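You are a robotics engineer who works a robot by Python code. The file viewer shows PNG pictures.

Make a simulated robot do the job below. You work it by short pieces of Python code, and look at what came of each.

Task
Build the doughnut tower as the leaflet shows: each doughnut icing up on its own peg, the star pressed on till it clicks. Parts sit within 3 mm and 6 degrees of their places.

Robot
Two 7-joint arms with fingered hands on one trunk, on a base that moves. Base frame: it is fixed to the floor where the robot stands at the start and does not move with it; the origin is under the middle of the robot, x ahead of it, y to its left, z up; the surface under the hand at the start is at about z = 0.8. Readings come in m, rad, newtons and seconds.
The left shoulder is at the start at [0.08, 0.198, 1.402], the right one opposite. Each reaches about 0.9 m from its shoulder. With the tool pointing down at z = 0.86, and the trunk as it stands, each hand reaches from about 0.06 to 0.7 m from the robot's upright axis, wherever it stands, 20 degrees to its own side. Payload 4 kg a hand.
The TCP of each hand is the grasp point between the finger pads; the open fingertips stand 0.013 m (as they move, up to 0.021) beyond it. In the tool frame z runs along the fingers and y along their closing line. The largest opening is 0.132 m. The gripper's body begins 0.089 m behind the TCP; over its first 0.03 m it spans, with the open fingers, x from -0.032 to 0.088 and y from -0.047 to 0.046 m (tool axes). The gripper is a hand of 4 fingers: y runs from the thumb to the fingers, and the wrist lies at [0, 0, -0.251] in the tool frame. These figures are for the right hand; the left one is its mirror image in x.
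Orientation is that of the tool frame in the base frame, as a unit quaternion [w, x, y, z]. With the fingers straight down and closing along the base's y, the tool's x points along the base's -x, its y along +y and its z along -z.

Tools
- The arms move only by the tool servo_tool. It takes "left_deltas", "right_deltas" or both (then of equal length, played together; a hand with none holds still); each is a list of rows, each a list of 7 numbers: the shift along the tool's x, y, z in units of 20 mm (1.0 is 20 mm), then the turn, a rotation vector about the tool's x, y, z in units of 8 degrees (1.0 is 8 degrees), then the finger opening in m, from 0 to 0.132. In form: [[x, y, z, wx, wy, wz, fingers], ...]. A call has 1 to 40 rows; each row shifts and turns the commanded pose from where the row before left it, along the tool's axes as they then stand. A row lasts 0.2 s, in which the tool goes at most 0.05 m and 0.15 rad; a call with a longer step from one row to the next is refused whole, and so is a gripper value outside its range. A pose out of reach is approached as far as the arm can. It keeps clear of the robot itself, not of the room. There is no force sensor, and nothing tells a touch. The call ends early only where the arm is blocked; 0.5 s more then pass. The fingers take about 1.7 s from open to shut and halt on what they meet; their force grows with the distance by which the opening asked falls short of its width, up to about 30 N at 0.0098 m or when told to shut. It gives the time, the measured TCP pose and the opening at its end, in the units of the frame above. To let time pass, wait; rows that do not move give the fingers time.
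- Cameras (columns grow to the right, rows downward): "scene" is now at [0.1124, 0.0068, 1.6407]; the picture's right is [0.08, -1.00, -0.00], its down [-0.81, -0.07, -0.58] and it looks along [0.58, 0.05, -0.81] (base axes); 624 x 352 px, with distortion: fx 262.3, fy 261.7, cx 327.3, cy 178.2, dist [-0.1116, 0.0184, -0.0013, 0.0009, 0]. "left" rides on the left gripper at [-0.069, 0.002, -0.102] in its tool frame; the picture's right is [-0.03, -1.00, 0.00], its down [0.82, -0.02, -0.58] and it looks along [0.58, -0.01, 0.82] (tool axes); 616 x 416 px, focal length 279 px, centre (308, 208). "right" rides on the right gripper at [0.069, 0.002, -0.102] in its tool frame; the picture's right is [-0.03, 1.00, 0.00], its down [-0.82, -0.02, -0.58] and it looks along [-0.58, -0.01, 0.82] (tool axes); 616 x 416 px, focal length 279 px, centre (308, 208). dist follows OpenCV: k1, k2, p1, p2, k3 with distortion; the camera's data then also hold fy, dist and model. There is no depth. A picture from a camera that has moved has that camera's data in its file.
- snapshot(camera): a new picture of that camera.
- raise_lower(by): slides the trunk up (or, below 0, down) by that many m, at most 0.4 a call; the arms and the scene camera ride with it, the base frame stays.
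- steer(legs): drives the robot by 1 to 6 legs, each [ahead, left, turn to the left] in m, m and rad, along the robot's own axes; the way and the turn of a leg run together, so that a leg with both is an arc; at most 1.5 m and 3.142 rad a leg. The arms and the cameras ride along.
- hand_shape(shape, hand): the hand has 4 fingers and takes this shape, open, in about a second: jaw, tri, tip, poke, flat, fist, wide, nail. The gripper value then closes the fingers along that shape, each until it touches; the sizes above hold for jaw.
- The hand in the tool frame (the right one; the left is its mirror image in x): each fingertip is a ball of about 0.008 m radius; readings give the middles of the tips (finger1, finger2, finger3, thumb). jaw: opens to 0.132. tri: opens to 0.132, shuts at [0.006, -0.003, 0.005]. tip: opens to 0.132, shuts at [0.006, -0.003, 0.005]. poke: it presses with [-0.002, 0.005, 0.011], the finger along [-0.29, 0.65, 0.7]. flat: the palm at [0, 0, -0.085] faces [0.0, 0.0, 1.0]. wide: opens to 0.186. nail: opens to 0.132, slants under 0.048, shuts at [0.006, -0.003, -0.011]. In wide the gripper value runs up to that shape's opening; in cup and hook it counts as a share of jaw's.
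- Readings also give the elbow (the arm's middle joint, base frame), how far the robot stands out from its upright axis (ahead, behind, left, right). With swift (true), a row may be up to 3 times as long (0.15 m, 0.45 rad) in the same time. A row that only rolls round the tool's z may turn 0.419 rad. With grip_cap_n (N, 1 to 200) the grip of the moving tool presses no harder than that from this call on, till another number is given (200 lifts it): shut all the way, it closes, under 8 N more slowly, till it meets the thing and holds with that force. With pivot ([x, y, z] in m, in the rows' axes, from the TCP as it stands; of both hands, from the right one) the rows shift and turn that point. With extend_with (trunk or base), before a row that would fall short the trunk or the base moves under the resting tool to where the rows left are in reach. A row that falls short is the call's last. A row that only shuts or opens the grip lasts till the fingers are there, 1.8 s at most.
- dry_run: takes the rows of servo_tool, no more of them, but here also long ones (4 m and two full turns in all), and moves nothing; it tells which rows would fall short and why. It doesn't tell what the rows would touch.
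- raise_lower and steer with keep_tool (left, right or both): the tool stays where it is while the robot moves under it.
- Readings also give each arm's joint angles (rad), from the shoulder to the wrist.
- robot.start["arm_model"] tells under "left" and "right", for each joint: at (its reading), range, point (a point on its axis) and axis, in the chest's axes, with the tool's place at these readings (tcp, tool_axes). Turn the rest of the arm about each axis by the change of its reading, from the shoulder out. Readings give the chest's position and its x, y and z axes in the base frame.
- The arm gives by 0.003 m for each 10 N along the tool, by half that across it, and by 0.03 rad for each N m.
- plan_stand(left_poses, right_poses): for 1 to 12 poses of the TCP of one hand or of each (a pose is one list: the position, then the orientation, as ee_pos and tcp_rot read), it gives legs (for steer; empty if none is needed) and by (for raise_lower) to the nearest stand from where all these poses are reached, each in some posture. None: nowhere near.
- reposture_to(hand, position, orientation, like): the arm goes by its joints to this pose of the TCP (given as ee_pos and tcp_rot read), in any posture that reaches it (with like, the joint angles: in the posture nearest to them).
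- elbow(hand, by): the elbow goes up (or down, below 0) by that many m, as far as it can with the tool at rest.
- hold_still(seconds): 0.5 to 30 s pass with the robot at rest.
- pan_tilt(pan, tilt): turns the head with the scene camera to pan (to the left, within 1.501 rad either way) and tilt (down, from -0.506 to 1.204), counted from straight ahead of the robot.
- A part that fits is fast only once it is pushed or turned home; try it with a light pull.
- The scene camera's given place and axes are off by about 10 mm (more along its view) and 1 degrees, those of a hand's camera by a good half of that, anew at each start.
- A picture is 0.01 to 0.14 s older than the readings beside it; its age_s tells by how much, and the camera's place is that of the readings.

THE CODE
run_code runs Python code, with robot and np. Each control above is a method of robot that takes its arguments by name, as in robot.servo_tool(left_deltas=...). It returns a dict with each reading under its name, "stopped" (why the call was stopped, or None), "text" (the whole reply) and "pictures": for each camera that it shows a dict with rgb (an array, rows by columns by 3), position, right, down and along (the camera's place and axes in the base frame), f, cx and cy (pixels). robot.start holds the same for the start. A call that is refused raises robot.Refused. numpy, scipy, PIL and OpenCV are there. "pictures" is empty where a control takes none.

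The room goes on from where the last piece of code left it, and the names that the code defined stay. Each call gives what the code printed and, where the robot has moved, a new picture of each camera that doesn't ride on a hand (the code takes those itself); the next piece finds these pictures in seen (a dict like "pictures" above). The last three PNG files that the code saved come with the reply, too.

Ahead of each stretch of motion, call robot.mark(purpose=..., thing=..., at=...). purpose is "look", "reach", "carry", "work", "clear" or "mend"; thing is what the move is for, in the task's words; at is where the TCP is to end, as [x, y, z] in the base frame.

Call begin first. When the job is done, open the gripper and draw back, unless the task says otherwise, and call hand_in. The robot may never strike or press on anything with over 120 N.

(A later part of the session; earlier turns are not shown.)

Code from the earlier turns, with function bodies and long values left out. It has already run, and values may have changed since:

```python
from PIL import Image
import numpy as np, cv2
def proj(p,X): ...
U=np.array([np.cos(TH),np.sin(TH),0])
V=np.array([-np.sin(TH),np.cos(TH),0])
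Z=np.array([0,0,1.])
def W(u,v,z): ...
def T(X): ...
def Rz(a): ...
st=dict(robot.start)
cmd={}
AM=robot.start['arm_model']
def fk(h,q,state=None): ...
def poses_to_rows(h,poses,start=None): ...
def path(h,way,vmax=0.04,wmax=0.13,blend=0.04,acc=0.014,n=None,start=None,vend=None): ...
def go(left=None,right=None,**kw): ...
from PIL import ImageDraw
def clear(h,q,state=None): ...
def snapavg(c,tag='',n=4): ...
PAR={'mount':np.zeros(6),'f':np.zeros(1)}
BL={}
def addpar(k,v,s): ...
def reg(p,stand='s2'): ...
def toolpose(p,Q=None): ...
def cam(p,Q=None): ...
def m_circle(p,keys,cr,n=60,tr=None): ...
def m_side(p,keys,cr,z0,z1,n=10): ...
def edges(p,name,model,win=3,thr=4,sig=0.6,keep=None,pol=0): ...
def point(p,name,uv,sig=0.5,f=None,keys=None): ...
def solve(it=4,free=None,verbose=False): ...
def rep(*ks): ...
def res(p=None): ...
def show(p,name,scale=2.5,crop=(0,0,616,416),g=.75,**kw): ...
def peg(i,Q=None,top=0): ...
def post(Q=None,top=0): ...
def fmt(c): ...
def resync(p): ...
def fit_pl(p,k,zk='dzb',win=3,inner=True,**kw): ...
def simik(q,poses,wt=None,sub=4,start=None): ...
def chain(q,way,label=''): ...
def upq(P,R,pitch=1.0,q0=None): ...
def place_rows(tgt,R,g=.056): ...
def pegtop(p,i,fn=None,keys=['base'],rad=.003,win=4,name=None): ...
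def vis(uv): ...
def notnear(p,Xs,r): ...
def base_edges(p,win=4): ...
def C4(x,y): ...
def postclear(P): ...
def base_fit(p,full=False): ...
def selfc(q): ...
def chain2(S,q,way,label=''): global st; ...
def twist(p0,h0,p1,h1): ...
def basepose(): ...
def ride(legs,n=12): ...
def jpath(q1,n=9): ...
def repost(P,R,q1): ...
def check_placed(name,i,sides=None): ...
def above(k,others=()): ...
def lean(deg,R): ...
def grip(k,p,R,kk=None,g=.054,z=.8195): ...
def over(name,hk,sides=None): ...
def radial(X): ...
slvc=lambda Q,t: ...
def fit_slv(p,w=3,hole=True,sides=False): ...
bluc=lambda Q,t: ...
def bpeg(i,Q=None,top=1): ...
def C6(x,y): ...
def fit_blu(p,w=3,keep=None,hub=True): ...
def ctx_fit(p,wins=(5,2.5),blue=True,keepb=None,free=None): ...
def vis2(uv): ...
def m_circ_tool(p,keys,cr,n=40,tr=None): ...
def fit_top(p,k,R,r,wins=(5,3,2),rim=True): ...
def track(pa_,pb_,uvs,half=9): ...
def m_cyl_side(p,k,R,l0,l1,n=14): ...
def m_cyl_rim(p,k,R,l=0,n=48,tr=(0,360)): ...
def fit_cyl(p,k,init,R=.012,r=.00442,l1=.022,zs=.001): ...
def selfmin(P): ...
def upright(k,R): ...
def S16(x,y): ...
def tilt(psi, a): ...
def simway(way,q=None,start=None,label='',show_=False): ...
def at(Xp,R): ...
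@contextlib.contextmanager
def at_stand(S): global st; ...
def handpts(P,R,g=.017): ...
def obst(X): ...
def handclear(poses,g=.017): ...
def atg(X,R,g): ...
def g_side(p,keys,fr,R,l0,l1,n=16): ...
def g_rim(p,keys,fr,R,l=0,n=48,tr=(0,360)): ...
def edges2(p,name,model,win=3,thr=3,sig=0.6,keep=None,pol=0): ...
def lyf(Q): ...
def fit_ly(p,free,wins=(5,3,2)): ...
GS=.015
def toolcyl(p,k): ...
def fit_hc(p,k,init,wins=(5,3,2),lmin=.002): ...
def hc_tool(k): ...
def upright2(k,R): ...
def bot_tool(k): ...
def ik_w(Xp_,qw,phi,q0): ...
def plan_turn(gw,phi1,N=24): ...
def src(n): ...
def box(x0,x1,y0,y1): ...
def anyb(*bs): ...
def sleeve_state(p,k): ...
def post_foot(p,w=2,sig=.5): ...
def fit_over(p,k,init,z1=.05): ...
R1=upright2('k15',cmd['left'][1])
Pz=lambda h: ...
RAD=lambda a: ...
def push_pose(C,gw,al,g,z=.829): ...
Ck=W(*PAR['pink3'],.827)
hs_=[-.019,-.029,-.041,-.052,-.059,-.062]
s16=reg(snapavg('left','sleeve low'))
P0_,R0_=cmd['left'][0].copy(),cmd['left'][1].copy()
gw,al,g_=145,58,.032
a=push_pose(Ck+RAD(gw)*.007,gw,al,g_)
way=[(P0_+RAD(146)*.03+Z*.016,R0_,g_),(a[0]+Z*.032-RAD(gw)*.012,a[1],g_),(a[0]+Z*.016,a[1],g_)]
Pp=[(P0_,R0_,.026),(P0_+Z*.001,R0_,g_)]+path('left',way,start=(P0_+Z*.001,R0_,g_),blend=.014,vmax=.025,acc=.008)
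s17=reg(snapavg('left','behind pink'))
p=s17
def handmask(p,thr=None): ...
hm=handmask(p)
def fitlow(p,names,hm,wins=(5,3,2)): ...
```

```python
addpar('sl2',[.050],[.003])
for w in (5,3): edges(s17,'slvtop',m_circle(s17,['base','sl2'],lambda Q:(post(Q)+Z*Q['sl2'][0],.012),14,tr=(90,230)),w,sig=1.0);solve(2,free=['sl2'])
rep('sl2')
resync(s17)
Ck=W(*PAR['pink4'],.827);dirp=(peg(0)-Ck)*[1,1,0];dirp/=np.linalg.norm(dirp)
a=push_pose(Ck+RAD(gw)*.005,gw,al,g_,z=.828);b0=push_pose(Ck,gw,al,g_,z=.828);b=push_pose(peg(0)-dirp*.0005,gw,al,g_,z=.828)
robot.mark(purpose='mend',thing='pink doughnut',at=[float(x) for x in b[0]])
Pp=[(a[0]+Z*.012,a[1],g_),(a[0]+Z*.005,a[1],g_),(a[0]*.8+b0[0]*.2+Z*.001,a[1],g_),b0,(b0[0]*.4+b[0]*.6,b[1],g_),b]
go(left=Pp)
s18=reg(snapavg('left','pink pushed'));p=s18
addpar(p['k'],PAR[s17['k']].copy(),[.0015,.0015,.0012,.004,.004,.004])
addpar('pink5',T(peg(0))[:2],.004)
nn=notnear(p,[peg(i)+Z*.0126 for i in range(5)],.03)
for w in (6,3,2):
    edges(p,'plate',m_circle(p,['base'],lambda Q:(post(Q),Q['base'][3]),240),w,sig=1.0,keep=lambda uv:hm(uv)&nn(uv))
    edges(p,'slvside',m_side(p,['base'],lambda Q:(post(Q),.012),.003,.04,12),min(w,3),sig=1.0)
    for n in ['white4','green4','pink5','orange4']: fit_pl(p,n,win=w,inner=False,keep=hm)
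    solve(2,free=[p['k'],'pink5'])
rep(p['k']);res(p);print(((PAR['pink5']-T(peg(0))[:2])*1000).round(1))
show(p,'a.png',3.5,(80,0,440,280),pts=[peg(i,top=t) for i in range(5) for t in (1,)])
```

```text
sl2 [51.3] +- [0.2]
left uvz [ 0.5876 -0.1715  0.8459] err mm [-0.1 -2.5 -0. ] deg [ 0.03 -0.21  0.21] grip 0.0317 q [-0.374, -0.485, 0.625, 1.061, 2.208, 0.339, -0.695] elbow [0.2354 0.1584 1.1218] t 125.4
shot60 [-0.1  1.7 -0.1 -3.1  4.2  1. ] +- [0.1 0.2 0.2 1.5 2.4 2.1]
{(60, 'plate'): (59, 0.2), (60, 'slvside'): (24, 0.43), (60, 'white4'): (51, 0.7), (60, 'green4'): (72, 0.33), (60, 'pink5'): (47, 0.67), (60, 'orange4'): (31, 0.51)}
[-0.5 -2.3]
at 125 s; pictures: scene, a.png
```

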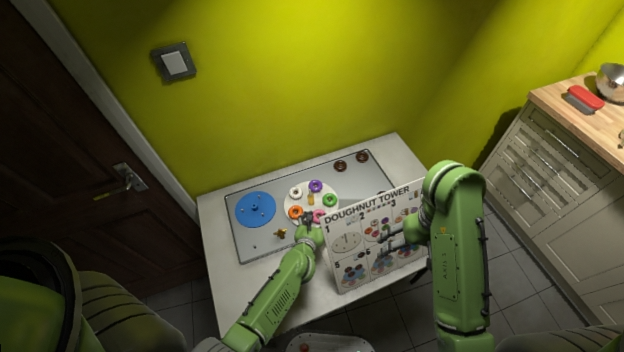

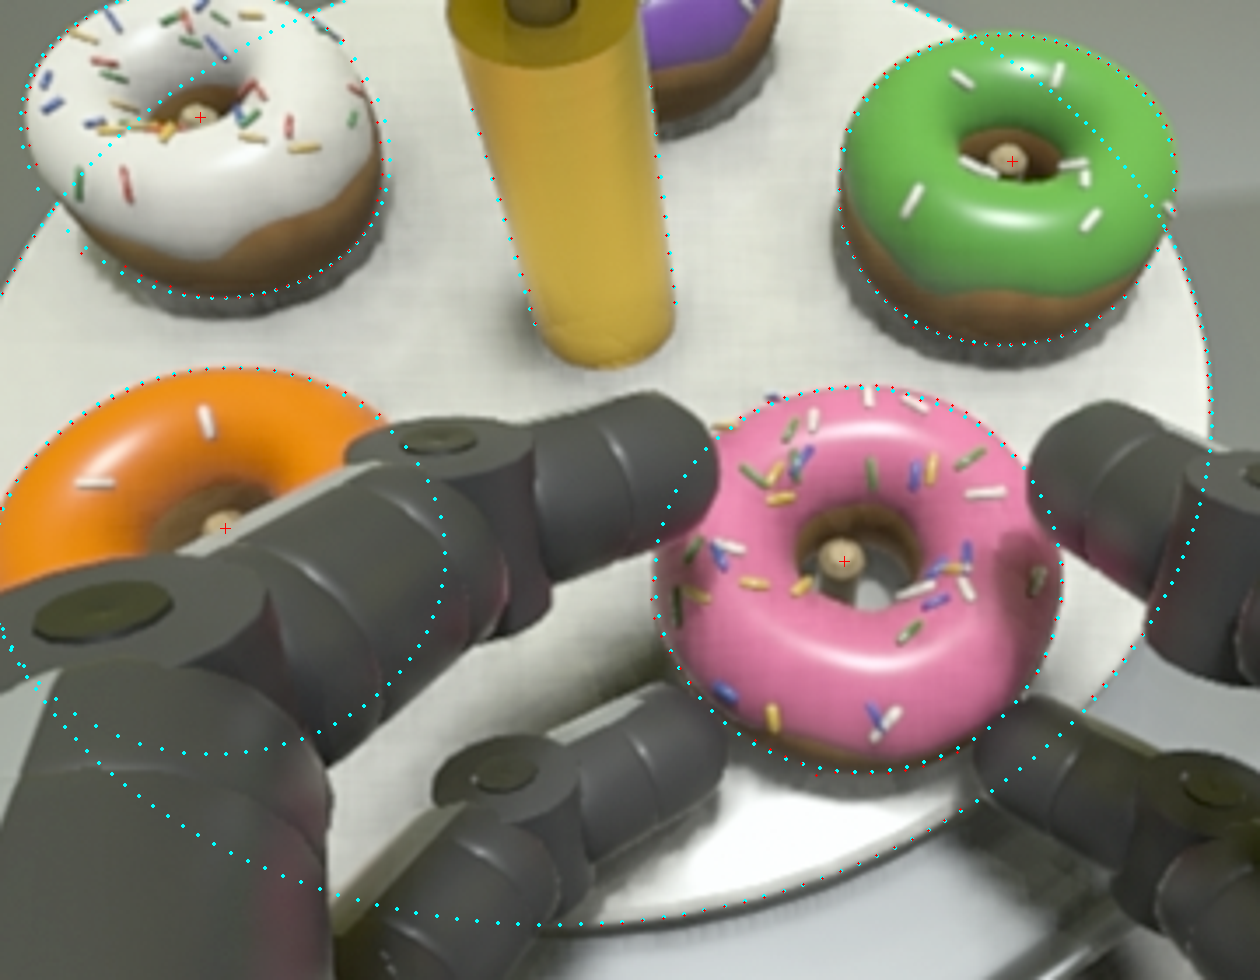

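```python
resync(s18)
Ck=W(*PAR['pink5'],.827)
P_,R_=cmd['left'][:2]
for y in (-1,1):
    d=T(P_+R_@np.array([.018,y*.02385,.005])-Ck);print('tip',y,(d*1000).round(1),np.hypot(*d[:2]).round(4),np.degrees(np.arctan2(d[1],d[0])).round(1))
for gw2 in (145,147,148):
  for g2 in (.042,.046):
    a=push_pose(Ck+RAD(gw2)*.001,gw2,al,g2,z=.828);nrm=gw2-180+np.degrees(np.arcsin((g2/2+.008)/.0357))
    b=(a[0]+RAD(nrm)*.002+RAD(nrm+90)*.004,a[1],g2)
    qb=simway([a,b],start=(P_,R_,g_),label='%d %.3f nrm %.0f'%(gw2,g2,nrm))
    print('   ',handclear([a,b],g=g2), 'orange',round(min(np.hypot(np.linalg.norm((X-peg(4))[:2])-.016,X[2]-.8275)-.0126-r for X,r in handpts(b[0],b[1],g2)),4),'green',round(min(np.hypot(np.linalg.norm((X-peg(1))[:2])-.016,X[2]-.8275)-.0126-r for X,r in handpts(a[0],a[1],g2)),4))
Image.fromarray(seen['scene']['rgb']).crop((230,170,370,270)).resize((1120,800),Image.LANCZOS).save('a.png')
```

```text
tip -1 [-35.2  -3.1   1.1] 0.0353 -175.0
tip 1 [-8.  36.1  1. ] 0.0369 102.5
Traceback (most recent call last):
  File "code96", line 10, in <module>
    qb=simway([a,b],start=(P_,R_,g_),label='%d %.3f nrm %.0f'%(gw2,g2,nrm))
  File "code72", line 11, in simway
    Qa=np.array(Q);print(label,len(P),'end',Q[-1].round(2),'err',round(err,3),'leaf',round(min(min(clear('left',x).values()) for x in Q),3),'self',min((selfc(x) for x in Q),key=lambda a:a[2]),'q5',Qa[:,4].min().round(2),Qa[:,4].max().round(2),'q6min',Qa[:,5].min().round(2),'q7',Qa[:,6].min().round(2),Qa[:,6].max().round(2),'maxstep',np.abs(np.diff(Qa,axis=0)).max().round(2))
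                                                                                                                                                                                                                                                                                                                                               ~~~~~~~~~~~~~~~~~~~~~~~~~~~~~~^^
ValueError: zero-size array to reduction operation maximum which has no identity
at 125 s; pictures: none, as the robot has not moved
```

```python
for gw2 in (145,147,148):
  for g2 in (.042,.046):
    a=push_pose(Ck+RAD(gw2)*.001,gw2,al,g2,z=.828);nrm=gw2-180+np.degrees(np.arcsin((g2/2+.008)/.0357))
    b=(a[0]+RAD(nrm)*.002+RAD(nrm+90)*.004,a[1],g2)
    Q=simik(st['left_joint angles'],[a,b],start=(P_,R_),sub=6)
    print(gw2,g2,round(nrm),'leaf',[round(min(clear('left',x).values()),3) for x in Q],handclear([a,b],g=g2), 'orange',round(min(np.hypot(np.linalg.norm((X-peg(4))[:2])-.016,X[2]-.8275)-.0126-r for X,r in handpts(b[0],b[1],g2)),4),'green',round(min(np.hypot(np.linalg.norm((X-peg(1))[:2])-.016,X[2]-.8275)-.0126-r for X,r in handpts(a[0],a[1],g2)),4))
print({k:st[k] for k in st if 'finger' in k and 'left' in k})
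Image.fromarray(seen['scene']['rgb']).crop((230,170,370,270)).resize((1120,800),Image.LANCZOS).save('a.png')
```

```text
145 0.042 19 leaf [np.float64(0.022), np.float64(0.026)] {'star': 0.012, 'dn': -0.004, 'post': 0.049, 'bl': 0.131, 'floor': 0.005} orange 0.0164 green 0.0501
145 0.046 25 leaf [np.float64(0.022), np.float64(0.026)] {'star': 0.012, 'dn': -0.004, 'post': 0.045, 'bl': 0.128, 'floor': 0.005} orange 0.0133 green 0.0474
147 0.042 21 leaf [np.float64(0.016), np.float64(0.02)] {'star': 0.013, 'dn': -0.004, 'post': 0.05, 'bl': 0.134, 'floor': 0.005} orange 0.0184 green 0.0492
147 0.046 27 leaf [np.float64(0.016), np.float64(0.02)] {'star': 0.012, 'dn': -0.004, 'post': 0.046, 'bl': 0.131, 'floor': 0.005} orange 0.0153 green 0.0464
148 0.042 22 leaf [np.float64(0.013), np.float64(0.017)] {'star': 0.014, 'dn': -0.004, 'post': 0.05, 'bl': 0.135, 'floor': 0.005} orange 0.0194 green 0.0487
148 0.046 28 leaf [np.float64(0.013), np.float64(0.017)] {'star': 0.013, 'dn': -0.004, 'post': 0.047, 'bl': 0.133, 'floor': 0.005} orange 0.0163 green 0.0459
{'left_fingertips': [[-0.0188, 0.0246, 0.0046], [0.0179, 0.023, 0.0043], [0.018, -0.0224, 0.0053], [-0.0194, -0.0235, 0.0046]]}
at 125 s; pictures: a.png
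```

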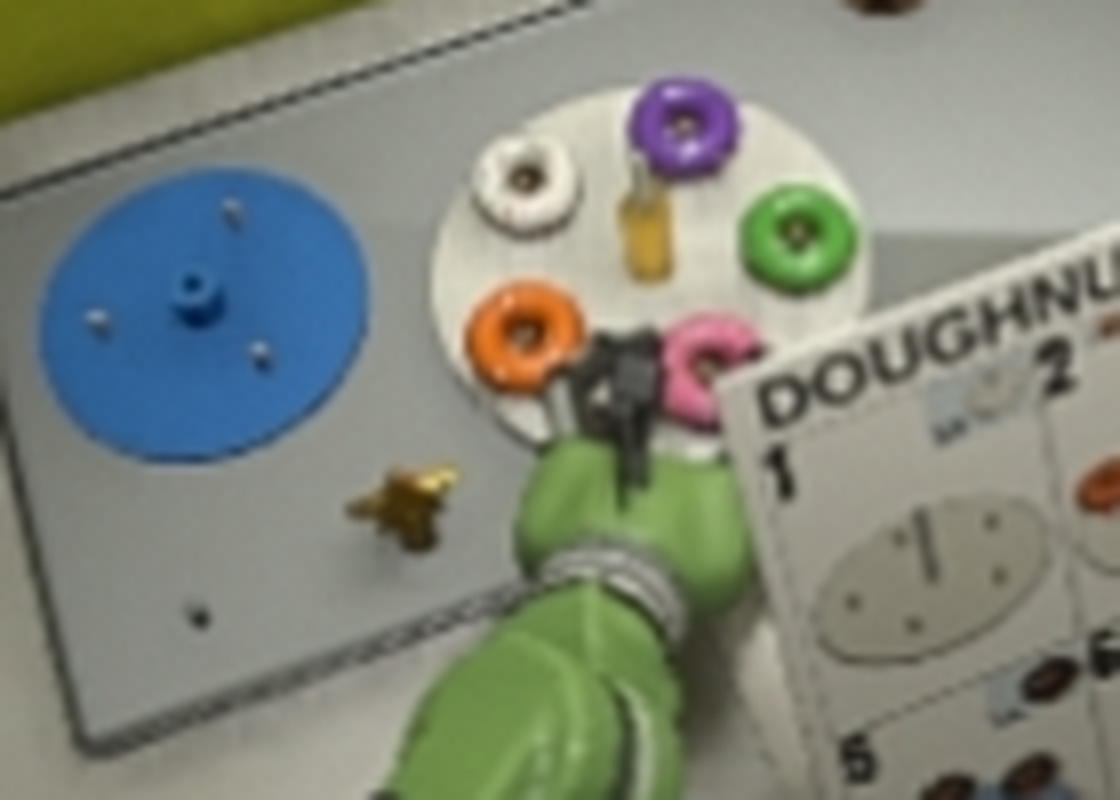

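```python
g2=.046
a=push_pose(Ck+RAD(gw)*.001,gw,al,g2,z=.828);nrm=25
b=(a[0]+RAD(nrm)*.002+RAD(nrm+90)*.004,a[1],g2)
robot.mark(purpose='mend',thing='pink doughnut',at=[float(x) for x in b[0]])
go(left=[(P_*.8+a[0]*.2,a[1],g2),(P_*.3+a[0]*.7,a[1],g2),a,((a[0]+b[0])/2,a[1],g2),b])
def fit_pink(p,name,prev):
    addpar(p['k'],PAR[prev['k']].copy(),[.0015,.0015,.0012,.004,.004,.004])
    addpar(name,T(peg(0))[:2],.004)
    nn=notnear(p,[peg(i)+Z*.0126 for i in range(5)],.03)
    for w in (6,3,2):
        edges(p,'plate',m_circle(p,['base'],lambda Q:(post(Q),Q['base'][3]),240),w,sig=1.0,keep=lambda uv:hm(uv)&nn(uv))
        edges(p,'slvside',m_side(p,['base'],lambda Q:(post(Q),.012),.003,.04,12),min(w,3),sig=1.0)
        for n in ['white4','green4',name,'orange4']: fit_pl(p,n,win=w,inner=False,keep=hm)
        solve(2,free=[p['k'],name])
    rep(p['k']);res(p);print(((PAR[name]-T(peg(0))[:2])*1000).round(1))
    show(p,'a.png',3.5,(80,0,440,280),pts=[peg(i,top=t) for i in range(5) for t in (1,)])
s19=reg(snapavg('left','pink pushed 2'));fit_pink(s19,'pink6',s18)
```

```text
left uvz [ 0.5952 -0.1712  0.8462] err mm [1.  0.2 0.3] deg [ 0.04 -0.21 -0.04] grip 0.0456 q [-0.356, -0.478, 0.641, 1.031, 2.236, 0.321, -0.723] elbow [0.2389 0.1547 1.124 ] t 126.7
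shot61 [-0.3  1.2 -0.8 -1.4  5.6  2.1] +- [0.1 0.2 0.2 1.3 2.  2.1]
{(61, 'plate'): (63, 0.66), (61, 'slvside'): (24, 0.66), (61, 'white4'): (52, 0.78), (61, 'green4'): (72, 0.5), (61, 'pink6'): (36, 0.51), (61, 'orange4'): (28, 0.69)}
[-1.5  0.3]
at 127 s; pictures: scene, a.png
```

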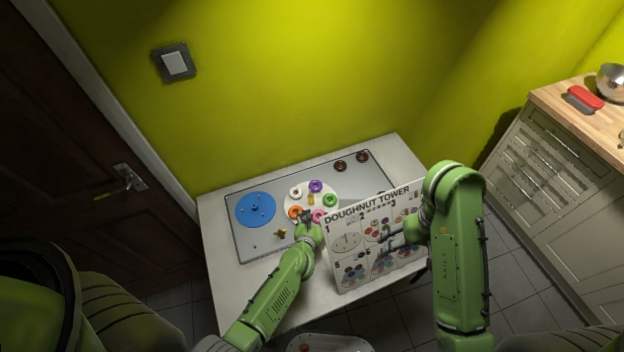

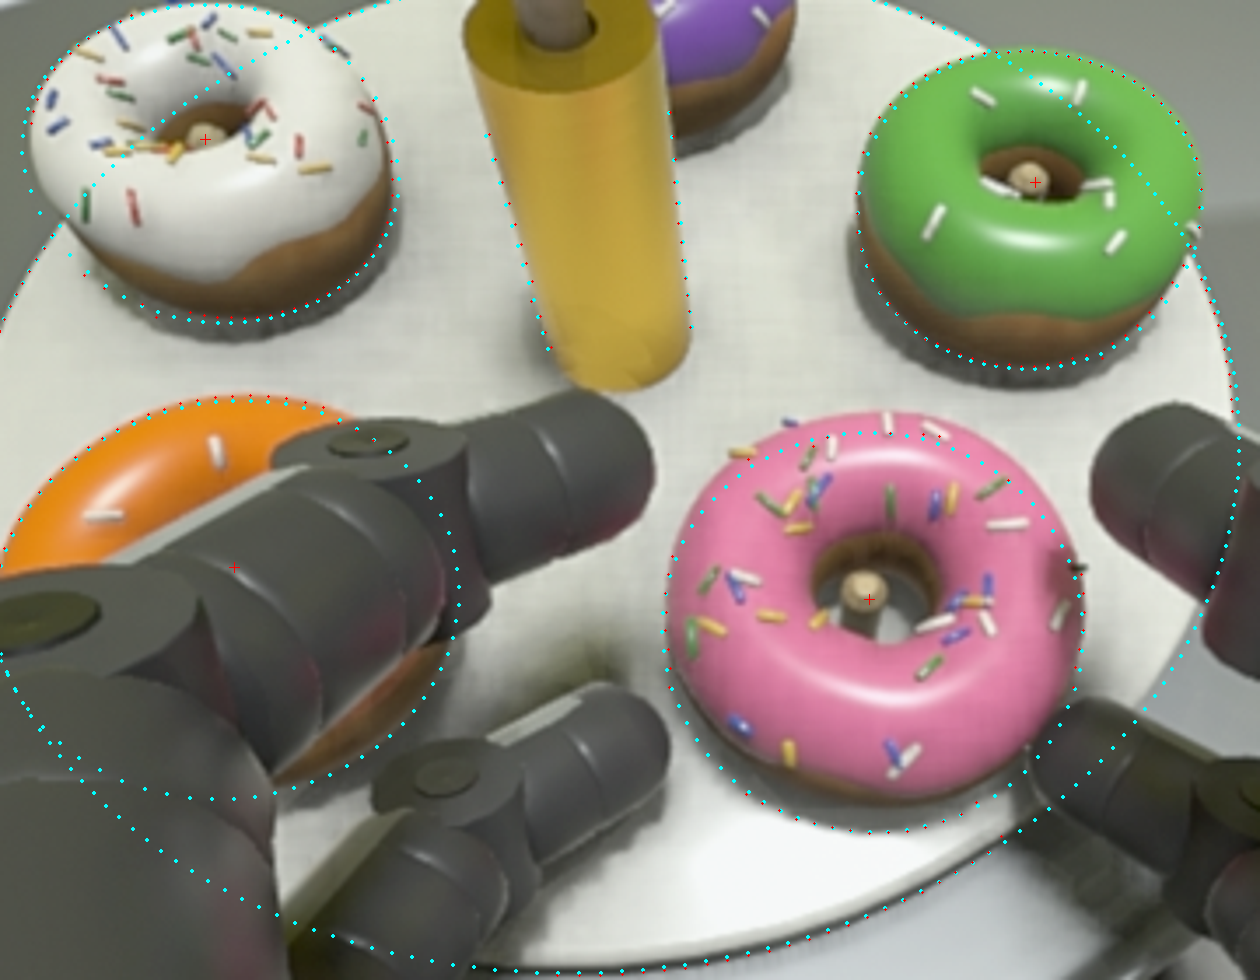

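```python
p=s19
def pegtop(p,i,uv): point(p,'peg%d'%i,uv,sig=.4,f=lambda Q:peg(i,Q,top=1),keys=['base'])
z2=lambda x,y,s=3.5,o=(80,0):(o[0]+x/s-.5,o[1]+y/s-.5)
addpar('pink6',PAR['pink5']+[.001,.0005],.004)
nn=notnear(p,[peg(i)+Z*.0126 for i in range(5)],.03)
BL.pop((p['id'],'plate'))
for w in (4,3,2):
    edges(p,'plate',m_circle(p,['base'],lambda Q:(post(Q),Q['base'][3]),240),w,sig=1.0,keep=lambda uv:hm(uv)&nn(uv)&(uv[:,1]<230))
    for n in ['white4','green4','pink6','orange4']: fit_pl(p,n,win=w,inner=False,keep=(lambda uv:hm(uv)&(uv[:,1]<205)))
    solve(2,free=[p['k'],'pink6','white4','green4','orange4'])
rep(p['k']);res(p)
for n,i in (('white4',3),('pink6',0),('green4',1),('orange4',4)): print(n,((PAR[n]-T(peg(i))[:2])*1000).round(1))
show(p,'a.png',3.5,(80,0,440,280),pts=[peg(i,top=t) for i in range(5) for t in (0,1)])
```

```text
shot61 [-1.7  1.6 -0.2 -3.9  4.8  1.3] +- [0.2 0.3 0.2 1.4 2.3 2.3]
{(61, 'slvside'): (24, 0.38), (61, 'white4'): (54, 0.35), (61, 'green4'): (72, 0.32), (61, 'pink6'): (34, 0.48), (61, 'orange4'): (27, 0.43), (61, 'plate'): (38, 0.09)}
white4 [ 0.6 -0.6]
pink6 [ 0.3 -1.9]
green4 [-0.1  0.5]
orange4 [-0.5  1.8]
at 127 s; pictures: a.png
```

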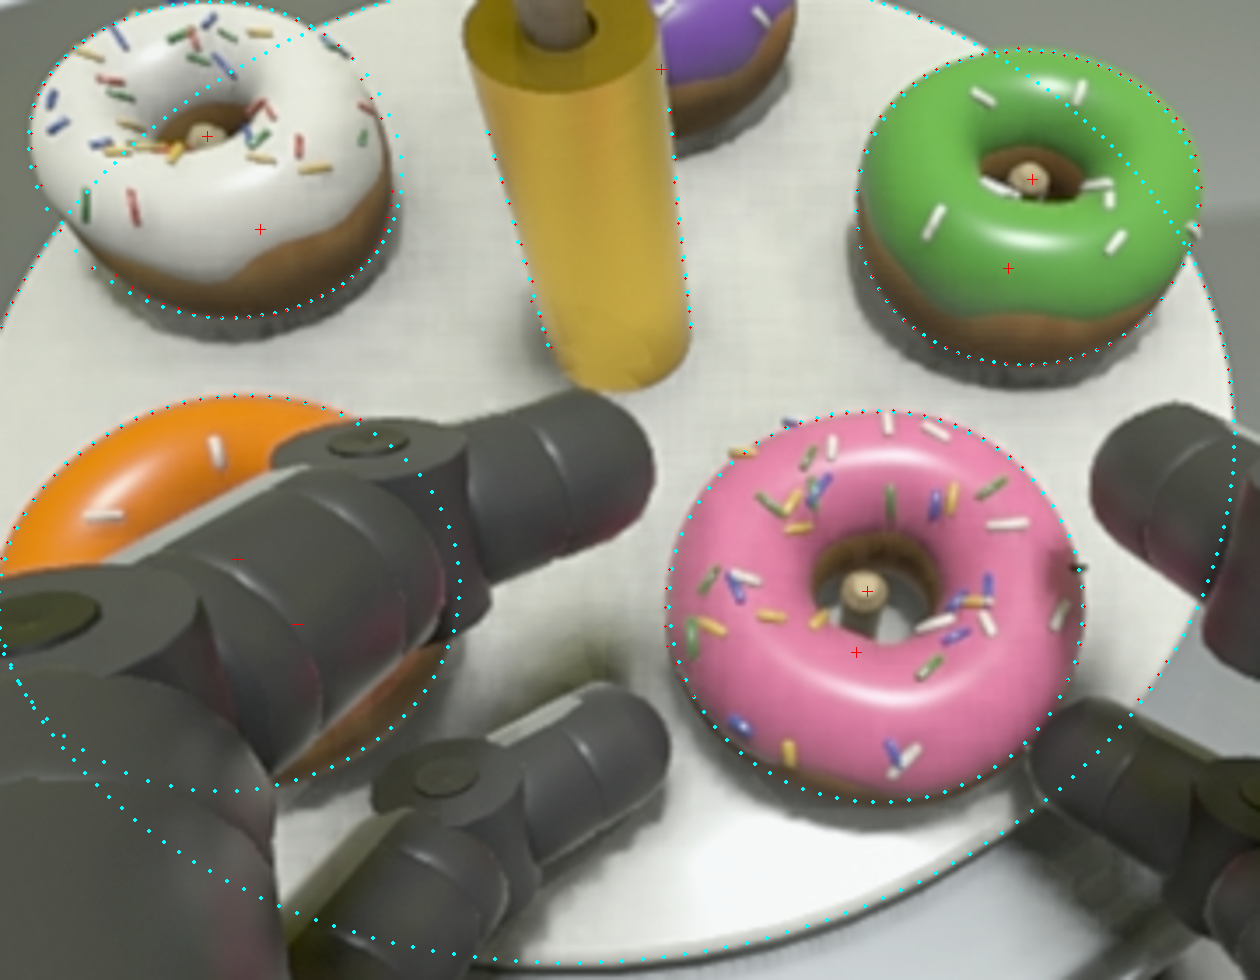

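```python
p=s19;c=cam(p);P_,R_=toolpose(p)
def tool_on_x(p,uv,x):
    c=cam(p);P_,R_=toolpose(p);d=c['along']+c['right']*(uv[0]-c['cx'])/c['f']+c['down']*(uv[1]-c['cy'])/c['f']
    o=R_.T@(c['position']-P_);d=R_.T@d;return o+d*(x-o[0])/d[0]
Image.fromarray((255*(p['rgb']/255.)**.7).astype(np.uint8)).resize((1540,1040),Image.LANCZOS).save('a.png')
for nm,uv in (('lowL cap',z2(445,777)),('upL cap',z2(367,441)),('upL cap2',z2(30,615))):
    for x in ((.008,.009,.010) if 'low' in nm else (-.028,-.027,-.026)): print(nm,x,(tool_on_x(p,uv,x)*1000).round(1))
for nm,uv in (('lowL rimL',z2(372,793)),('lowL rimR',z2(520,762))): print(nm,(tool_on_x(p,uv,.009)*1000).round(1))
```

```text
lowL cap 0.008 [  8.   43.5 -13.7]
lowL cap 0.009 [  9.   44.1 -12.5]
lowL cap 0.01 [ 10.   44.6 -11.2]
upL cap -0.028 [-28.   42.9 -15.2]
upL cap -0.027 [-27.   44.1 -12.4]
upL cap -0.026 [-26.   45.4  -9.6]
upL cap2 -0.028 [-28.   51.1 -44.9]
upL cap2 -0.027 [-27.   52.6 -43.2]
upL cap2 -0.026 [-26.   54.2 -41.4]
lowL rimL [  9.   50.7 -15.4]
lowL rimR [ 9.  36.9 -9.6]
at 127 s; pictures: a.png
```

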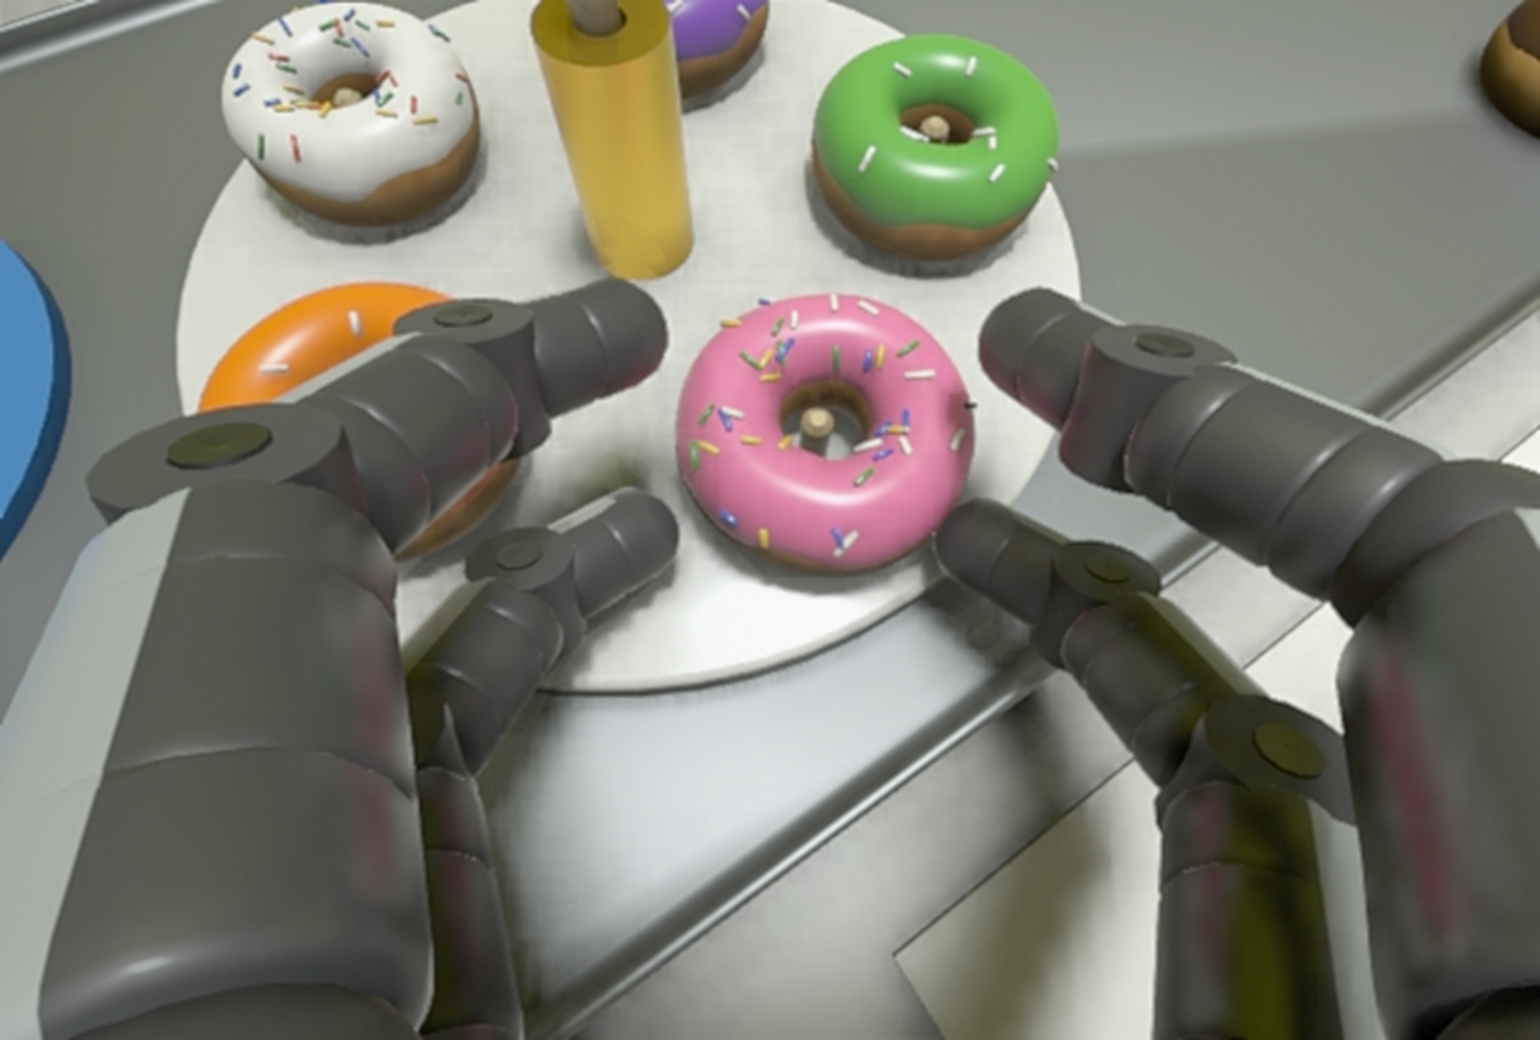

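```python
def handpts(P,R,g=.017):
    L=[]
    for x in (-.018,.018):
        for s in (-1,1):
            for (y,z,r) in ((g/2+.008,.005,.008),(g/2+.0145,-.004,.008),(g/2+.021,-.0124,.0105),(g/2+.026,-.028,.0105),(g/2+.030,-.044,.013),(.038,-.07,.013)): L.append((P+R@[x,s*y,z],r))
    for x in (-.018,.018):
        for y in (-.03,0,.03):
            for z in (-.105,-.13): L.append((P+R@[x,y,z],.018))
    for y in (-.008,.01): L.append((P+R@[-.069,y,-.104],.021))
    for z in (-.16,-.19,-.22): L.append((P+R@[0,0,z],.038))
    return L
resync(s19);P_,R_=cmd['left'][:2];Ck=W(*PAR['pink6'],.827);g3=.057;Rm=tilt(gw+180,-al)
lowtip=lambda X:(np.r_[X[:2],.8305]-Rm@np.array([.018,0,.005]),Rm,g3)
a=lowtip(Ck+RAD(55)*.0005);b=lowtip(Ck+RAD(55)*.0025)
dn_=lambda P,i:round(min(np.hypot(np.linalg.norm((X-peg(i))[:2])-.016,X[2]-.8275)-.0126-r for X,r in handpts(*P)),4)
print(handclear([a,b],g=g3),dn_(b,4),dn_(a,1),[round(min(clear('left',x).values()),3) for x in simik(st['left_joint angles'],[a,b],start=(P_,R_),sub=6)])
robot.mark(purpose='mend',thing='pink doughnut',at=[float(x) for x in b[0]])
go(left=[(P_*.92+a[0]*.08,Rm,g3),(P_*.6+a[0]*.4,Rm,g3),(P_*.2+a[0]*.8,Rm,g3),a,b])
def fit_pink(p,name,prev,init):
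    addpar(p['k'],PAR[prev['k']].copy(),[.0015,.0015,.0012,.004,.004,.004])
    addpar(name,init,.004)
    nn=notnear(p,[peg(i)+Z*.0126 for i in range(5)],.03);yc=proj(cam(p),peg(0)+Z*.0126)[0][1]
    for w in (5,3,2):
        edges(p,'plate',m_circle(p,['base'],lambda Q:(post(Q),Q['base'][3]),240),w,sig=1.0,keep=lambda uv:hm(uv)&nn(uv)&(uv[:,1]<230))
        edges(p,'slvside',m_side(p,['base'],lambda Q:(post(Q),.012),.003,.04,12),min(w,3),sig=1.0)
        for n in ['white4','green4','orange4']: fit_pl(p,n,win=w,inner=False,keep=lambda uv:hm(uv)&(uv[:,1]<205))
        fit_pl(p,name,win=w+1,inner=False,keep=lambda uv:uv[:,1]<yc+15)
        solve(2,free=[p['k'],name])
    rep(p['k']);res(p);print(((PAR[name]-T(peg(0))[:2])*1000).round(1))
    show(p,'a.png',3.5,(80,0,440,300),pts=[peg(i,top=t) for i in range(5) for t in (1,)])
s20=reg(snapavg('left','pink pushed 3'));fit_pink(s20,'pink7',s19,PAR['pink6']+[.0007,.001])
```

```text
{'star': 0.032, 'dn': -0.002, 'post': 0.025, 'bl': 0.131, 'floor': 0.008} -0.0003 0.0331 [np.float64(0.02), np.float64(0.022)]
left uvz [ 0.6126 -0.1856  0.8491] err mm [ 1.  -1.5  0.7] deg [ 0.1  -0.69 -0.03] grip 0.0562 q [-0.342, -0.415, 0.656, 0.962, 2.262, 0.318, -0.759] elbow [0.2567 0.1329 1.122 ] t 128.7
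shot62 [-1.3  1.3 -0.4 -2.8  3.4  3.9] +- [0.2 0.2 0.2 1.3 1.9 2.3]
{(62, 'plate'): (45, 0.07), (62, 'slvside'): (18, 0.33), (62, 'white4'): (64, 0.52), (62, 'green4'): (60, 0.4), (62, 'pink7'): (43, 0.74)}
[ 1.  -0.8]
at 129 s; pictures: scene, a.png
```

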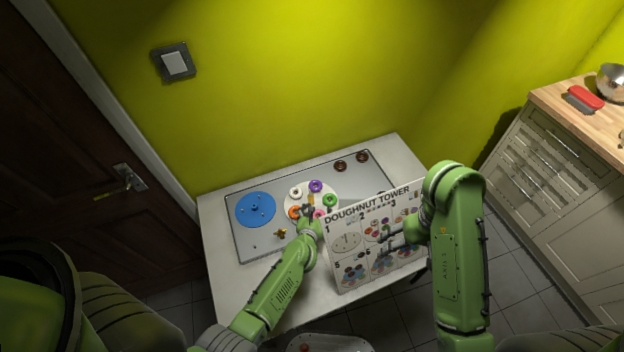

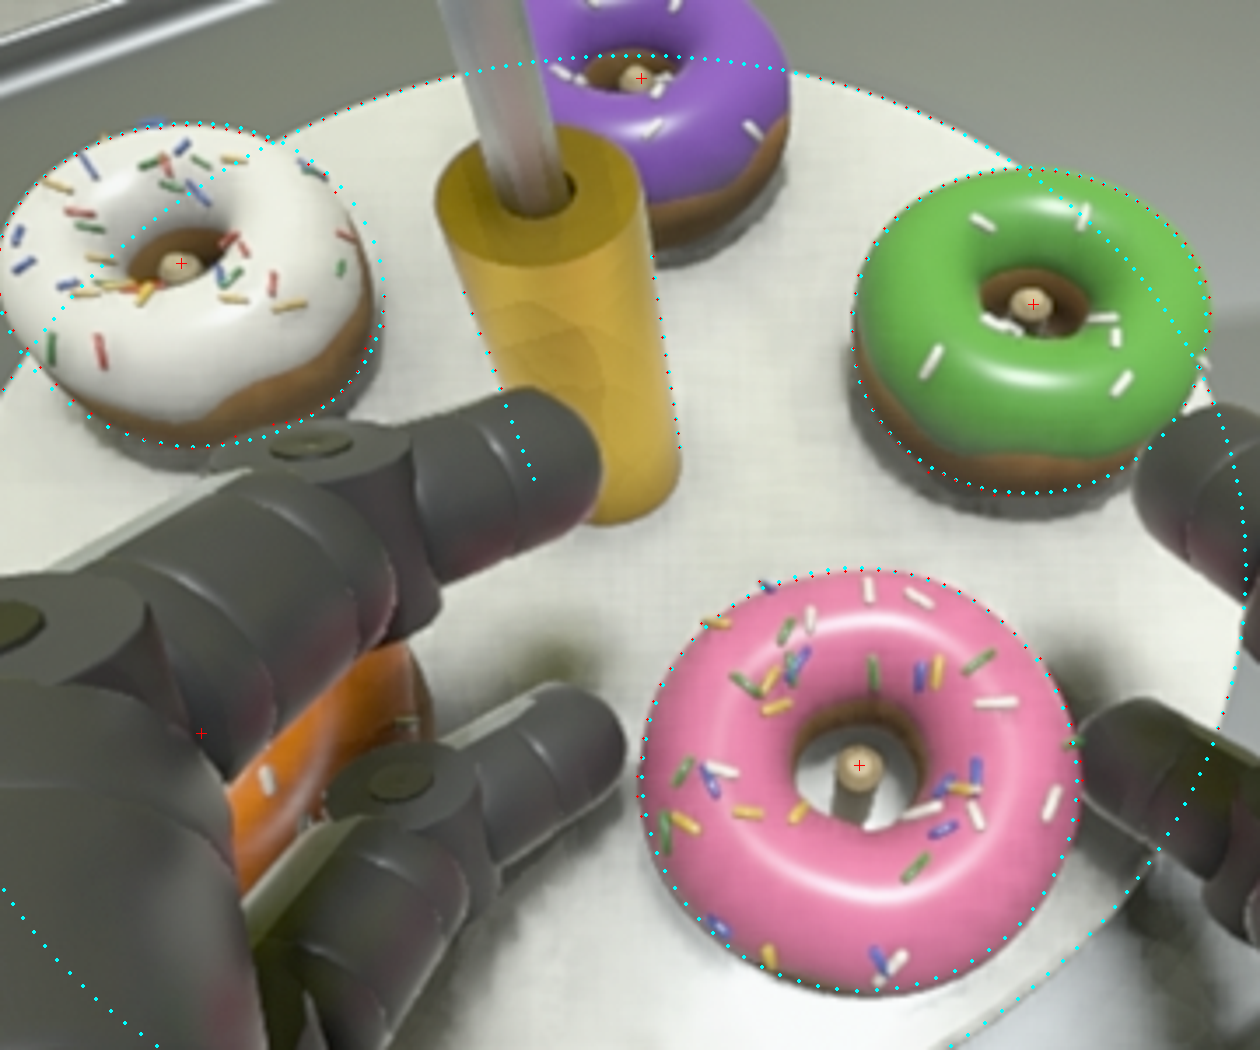

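```python
resync(s20);P_,R_=cmd['left'][:2];rep('blu');rep('zt')
hub=bluc(PAR,0);print(T(hub),T(bluc(PAR,1)),np.degrees(PAR['blu'][8]))
dyaw=(np.degrees(PAR['base'][5])-np.degrees(PAR['blu'][8])+60)%120-60;print('dyaw',dyaw)
for psi,a in ((325,0),(325,-8),(315,0),(335,0),(305,0)):
    Rh=tilt(psi,a)
    way=[(P_+RAD(150)*.014+Z*.012,R_,g3),(P_+RAD(130)*.025+Z*.05,R_,g3),(W(.66,-.07,.94),tilt(322,-36),.046),atg(hub+Z*.09,Rh,.04),atg(hub+Z*.055,Rh,.04)]
    qb=simway(way,start=(P_,R_,g3),label='to hub %d %d'%(psi,a))
    Pp=path('left',way,start=(P_,R_,g3),blend=.03);print('    ',len(Pp),handclear(Pp[2:],g=.05))
    qc=simway([atg(hub+Z*.013,Rh,.04)],q=qb,label='   down')
    R2=Rz(np.radians(dyaw))@Rh
    qd=simway([atg(hub+Z*.07,Rh,.04),atg(hub+Z*.135,Rh,.04),atg(post(top=1)+Z*.035,R2,.04),atg(post()+Z*.068,R2,.04)],q=qc,label='   post')
```

```text
blu [ 741.4   20.4    4.3   79.1   22.5   11.9    3.9   46.9 3570.2   17.1] +- [0.5 0.4 0.8 0.2 0.2 0.1 0.2 0.2 4.1 0.3]
zt [803.8] +- [0.6]
[0.7414 0.0204 0.8081] [0.7414 0.0204 0.8306] 204.56004878864184
dyaw -25.065538263916437
to hub 325 0 12 end [ 0.26  0.24  0.67  0.53  2.61  1.74 -2.48] err 0.137 leaf 0.019 self [-0.012  0.206  0.078] q5 2.3 2.81 q6min 0.34 q7 -2.53 -0.8 maxstep 0.5
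     13 {'star': 0.043, 'dn': 0.039, 'post': 0.052, 'bl': 0.03, 'floor': 0.048}
   down 3 end [ 0.26  0.34  0.5   0.47  2.68  1.57 -2.42] err 0.0 leaf 0.191 self [0.12  0.209 0.17 ] q5 2.63 2.68 q6min 1.57 q7 -2.47 -2.42 maxstep 0.09
   post 12 end [-0.14  0.38  0.6   0.47  2.61  1.74 -2.52] err 0.0 leaf 0.093 self [0.098 0.201 0.147] q5 2.47 2.66 q6min 1.62 q7 -2.63 -2.44 maxstep 0.14
to hub 325 -8 11 end [ 0.29  0.41 -0.1   1.33  2.62  1.83 -2.56] err 0.062 leaf 0.019 self [-0.021  0.216  0.086] q5 2.3 2.83 q6min 0.34 q7 -2.61 -0.8 maxstep 1.07
     12 {'star': 0.043, 'dn': 0.039, 'post': 0.051, 'bl': 0.025, 'floor': 0.043}
   down 3 end [ 0.29  0.46 -0.16  1.2   2.71  1.63 -2.48] err 0.0 leaf 0.194 self [0.145 0.217 0.195] q5 2.64 2.71 q6min 1.63 q7 -2.54 -2.48 maxstep 0.1
   post 12 end [-0.11  0.51 -0.11  1.25  2.62  1.85 -2.6 ] err 0.0 leaf 0.079 self [0.14  0.207 0.186] q5 2.43 2.68 q6min 1.7 q7 -2.75 -2.5 maxstep 0.17
to hub 315 0 12 end [ 0.27  0.32  0.4   0.81  2.56  1.85 -2.71] err 0.164 leaf 0.019 self [-0.025  0.22   0.09 ] q5 2.3 2.81 q6min 0.34 q7 -2.77 -0.8 maxstep 0.8
     13 {'star': 0.043, 'dn': 0.039, 'post': 0.052, 'bl': 0.028, 'floor': 0.048}
   down 3 end [ 0.27  0.41  0.26  0.71  2.64  1.66 -2.63] err 0.0 leaf 0.189 self [0.133 0.212 0.183] q5 2.58 2.64 q6min 1.66 q7 -2.69 -2.63 maxstep 0.09
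   post 12 end [-0.14  0.45  0.35  0.72  2.56  1.84 -2.75] err 0.0 leaf 0.086 self [0.114 0.205 0.162] q5 2.39 2.62 q6min 1.72 q7 -2.89 -2.66 maxstep 0.16
to hub 335 0 13 end [ 0.25  0.26  0.57  0.65  2.58  1.79 -2.33] err 0.123 leaf 0.019 self [-0.013  0.208  0.08 ] q5 2.29 2.81 q6min 0.34 q7 -2.38 -0.8 maxstep 0.52
     13 {'star': 0.043, 'dn': 0.04, 'post': 0.052, 'bl': 0.027, 'floor': 0.048}
   down 3 end [ 0.26  0.35  0.42  0.58  2.66  1.61 -2.25] err 0.0 leaf 0.188 self [0.123 0.209 0.173] q5 2.6 2.66 q6min 1.61 q7 -2.31 -2.25 maxstep 0.09
   post 12 end [-0.15  0.39  0.51  0.58  2.58  1.79 -2.36] err 0.0 leaf 0.087 self [0.102 0.202 0.151] q5 2.44 2.64 q6min 1.67 q7 -2.48 -2.28 maxstep 0.14
to hub 305 0 13 end [ 0.27  0.26  0.91  0.13  2.69  1.55 -2.76] err 0.177 leaf 0.019 self [0.017 0.186 0.073] q5 2.3 2.81 q6min 0.34 q7 -2.79 -0.8 maxstep 0.68
     13 {'star': 0.043, 'dn': 0.04, 'post': 0.053, 'bl': 0.027, 'floor': 0.048}
   down 3 end [ 0.27  0.37  0.68  0.14  2.74  1.41 -2.72] err 0.0 leaf 0.202 self [0.124 0.21  0.174] q5 2.7 2.74 q6min 1.41 q7 -2.75 -2.72 maxstep 0.11
   post 12 end [-0.13  0.42  0.79  0.11  2.68  1.56 -2.8 ] err 0.0 leaf 0.11 self [0.1   0.202 0.149] q5 2.59 2.72 q6min 1.45 q7 -2.87 -2.73 maxstep 0.17
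at 129 s; pictures: none, as the robot has not moved
```

```python
print(AM['left']['range'])
Rh=tilt(328,0)
way=[(P_+RAD(155)*.014+Z*.012,R_,g3),(P_+RAD(130)*.022+Z*.045,R_,g3),(W(.645,-.075,.925),tilt(322,-40),.048),atg(hub+Z*.08-U*.012-V*.012,tilt(327,-8),.04),atg(hub+Z*.05,Rh,.04)]
Pp=path('left',way,start=(P_,R_,g3),blend=.03,vmax=.028,wmax=.085,acc=.007)
Q=np.array(simik(st['left_joint angles'],Pp,start=(P_,R_),sub=12))
for q,pp in zip(Q,Pp): print(q.round(2),round(min(clear('left',q).values()),3),selfc(q),T(pp[0]),round(np.linalg.norm(fk('left',q)[2]-pp[0]),4))
print(handclear(Pp[3:],g=.05))
print(robot.dry_run(left_deltas=poses_to_rows('left',Pp))['text'])
```

```text
[[-1.8675, 1.8675], [-1.15192, 2.16421], [-0.45379, 1.65806], [0.03491, 2.56563], [-2.86234, 2.86234], [-2.86234, 2.86234], [-3.00197, 3.00197]]
[-0.35 -0.45  0.69  0.97  2.28  0.33 -0.78] 0.02 [0.01  0.222 0.101] [ 0.6073 -0.1822  0.8529] 0.0025
[-0.36 -0.51  0.74  1.01  2.31  0.36 -0.82] 0.019 [0.002 0.226 0.101] [ 0.6002 -0.178   0.8623] 0.0025
[-0.35 -0.6   0.84  1.03  2.39  0.38 -0.92] 0.019 [-0.01   0.23   0.102] [ 0.5984 -0.1717  0.8804] 0.0025
[-0.28 -0.71  1.02  0.99  2.63  0.4  -1.2 ] 0.029 [-0.027  0.228  0.098] [ 0.6033 -0.1566  0.897 ] 0.0025
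[-0.29 -0.71  1.04  1.    2.67  0.52 -1.31] 0.023 [-0.026  0.229  0.1  ] [ 0.6146 -0.1344  0.9048] 0.0301
[-0.25 -0.71  1.08  1.03  2.78  0.67 -1.51] 0.028 [-0.028  0.225  0.095] [ 0.626  -0.112   0.9124] 0.0455
[-0.22 -0.73  1.1   1.02  2.83  0.74 -1.61] 0.036 [-0.031  0.222  0.092] [ 0.6374 -0.0901  0.9194] 0.0668
[-0.01 -0.4   0.47  1.71  2.88  1.31 -2.11] 0.08 [0.013 0.198 0.081] [ 0.6481 -0.0717  0.9216] 0.0397
[ 0.12  0.05 -0.22  1.98  2.88  1.47 -2.28] 0.127 [0.088 0.199 0.136] [ 0.6581 -0.0572  0.9184] 0.0035
[ 0.15  0.11 -0.22  1.92  2.83  1.58 -2.33] 0.142 [0.098 0.2   0.146] [ 0.6678 -0.044   0.9136] 0.0025
[ 0.18  0.18 -0.22  1.86  2.77  1.69 -2.38] 0.159 [0.108 0.203 0.156] [ 0.6776 -0.0309  0.9087] 0.0025
[ 0.2   0.24 -0.22  1.79  2.7   1.78 -2.43] 0.175 [0.119 0.206 0.167] [ 0.6873 -0.0177  0.9038] 0.0025
[ 0.22  0.31 -0.23  1.71  2.64  1.86 -2.48] 0.18 [0.13  0.209 0.178] [ 0.697  -0.0045  0.899 ] 0.0025
[ 0.24  0.39 -0.23  1.61  2.58  1.93 -2.52] 0.185 [0.141 0.213 0.19 ] [0.7067 0.0087 0.894 ] 0.0025
[ 0.25  0.47 -0.25  1.49  2.54  1.96 -2.54] 0.187 [0.153 0.217 0.203] [0.7154 0.0194 0.8853] 0.0025
[ 0.26  0.54 -0.27  1.38  2.52  1.95 -2.54] 0.185 [0.163 0.219 0.213] [0.721  0.025  0.8747] 0.0025
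[ 0.26  0.59 -0.28  1.29  2.52  1.93 -2.52] 0.185 [0.17  0.221 0.22 ] [0.7244 0.0283 0.867 ] 0.0025
[ 0.26  0.62 -0.29  1.25  2.52  1.92 -2.52] 0.186 [0.174 0.222 0.224] [0.7262 0.0299 0.8631] 0.0025
{'star': 0.04, 'dn': 0.032, 'post': 0.049, 'bl': 0.024, 'floor': 0.043}
left hand would fall short: row 6, 7 (row 6: joint 5 at its end (1 is at the shoulder); short by 0.025 m and 0.07 rad; another posture of the arm reaches the last pose; with extend_with the robot looks for a place from which the rows are in reach)
left fingertips at the last pose, as now bent (base frame): [[0.724, 0.245, 0.859], [0.689, 0.256, 0.859], [0.668, 0.187, 0.859], [0.703, 0.176, 0.859]]
at 129 s; pictures: scene
```

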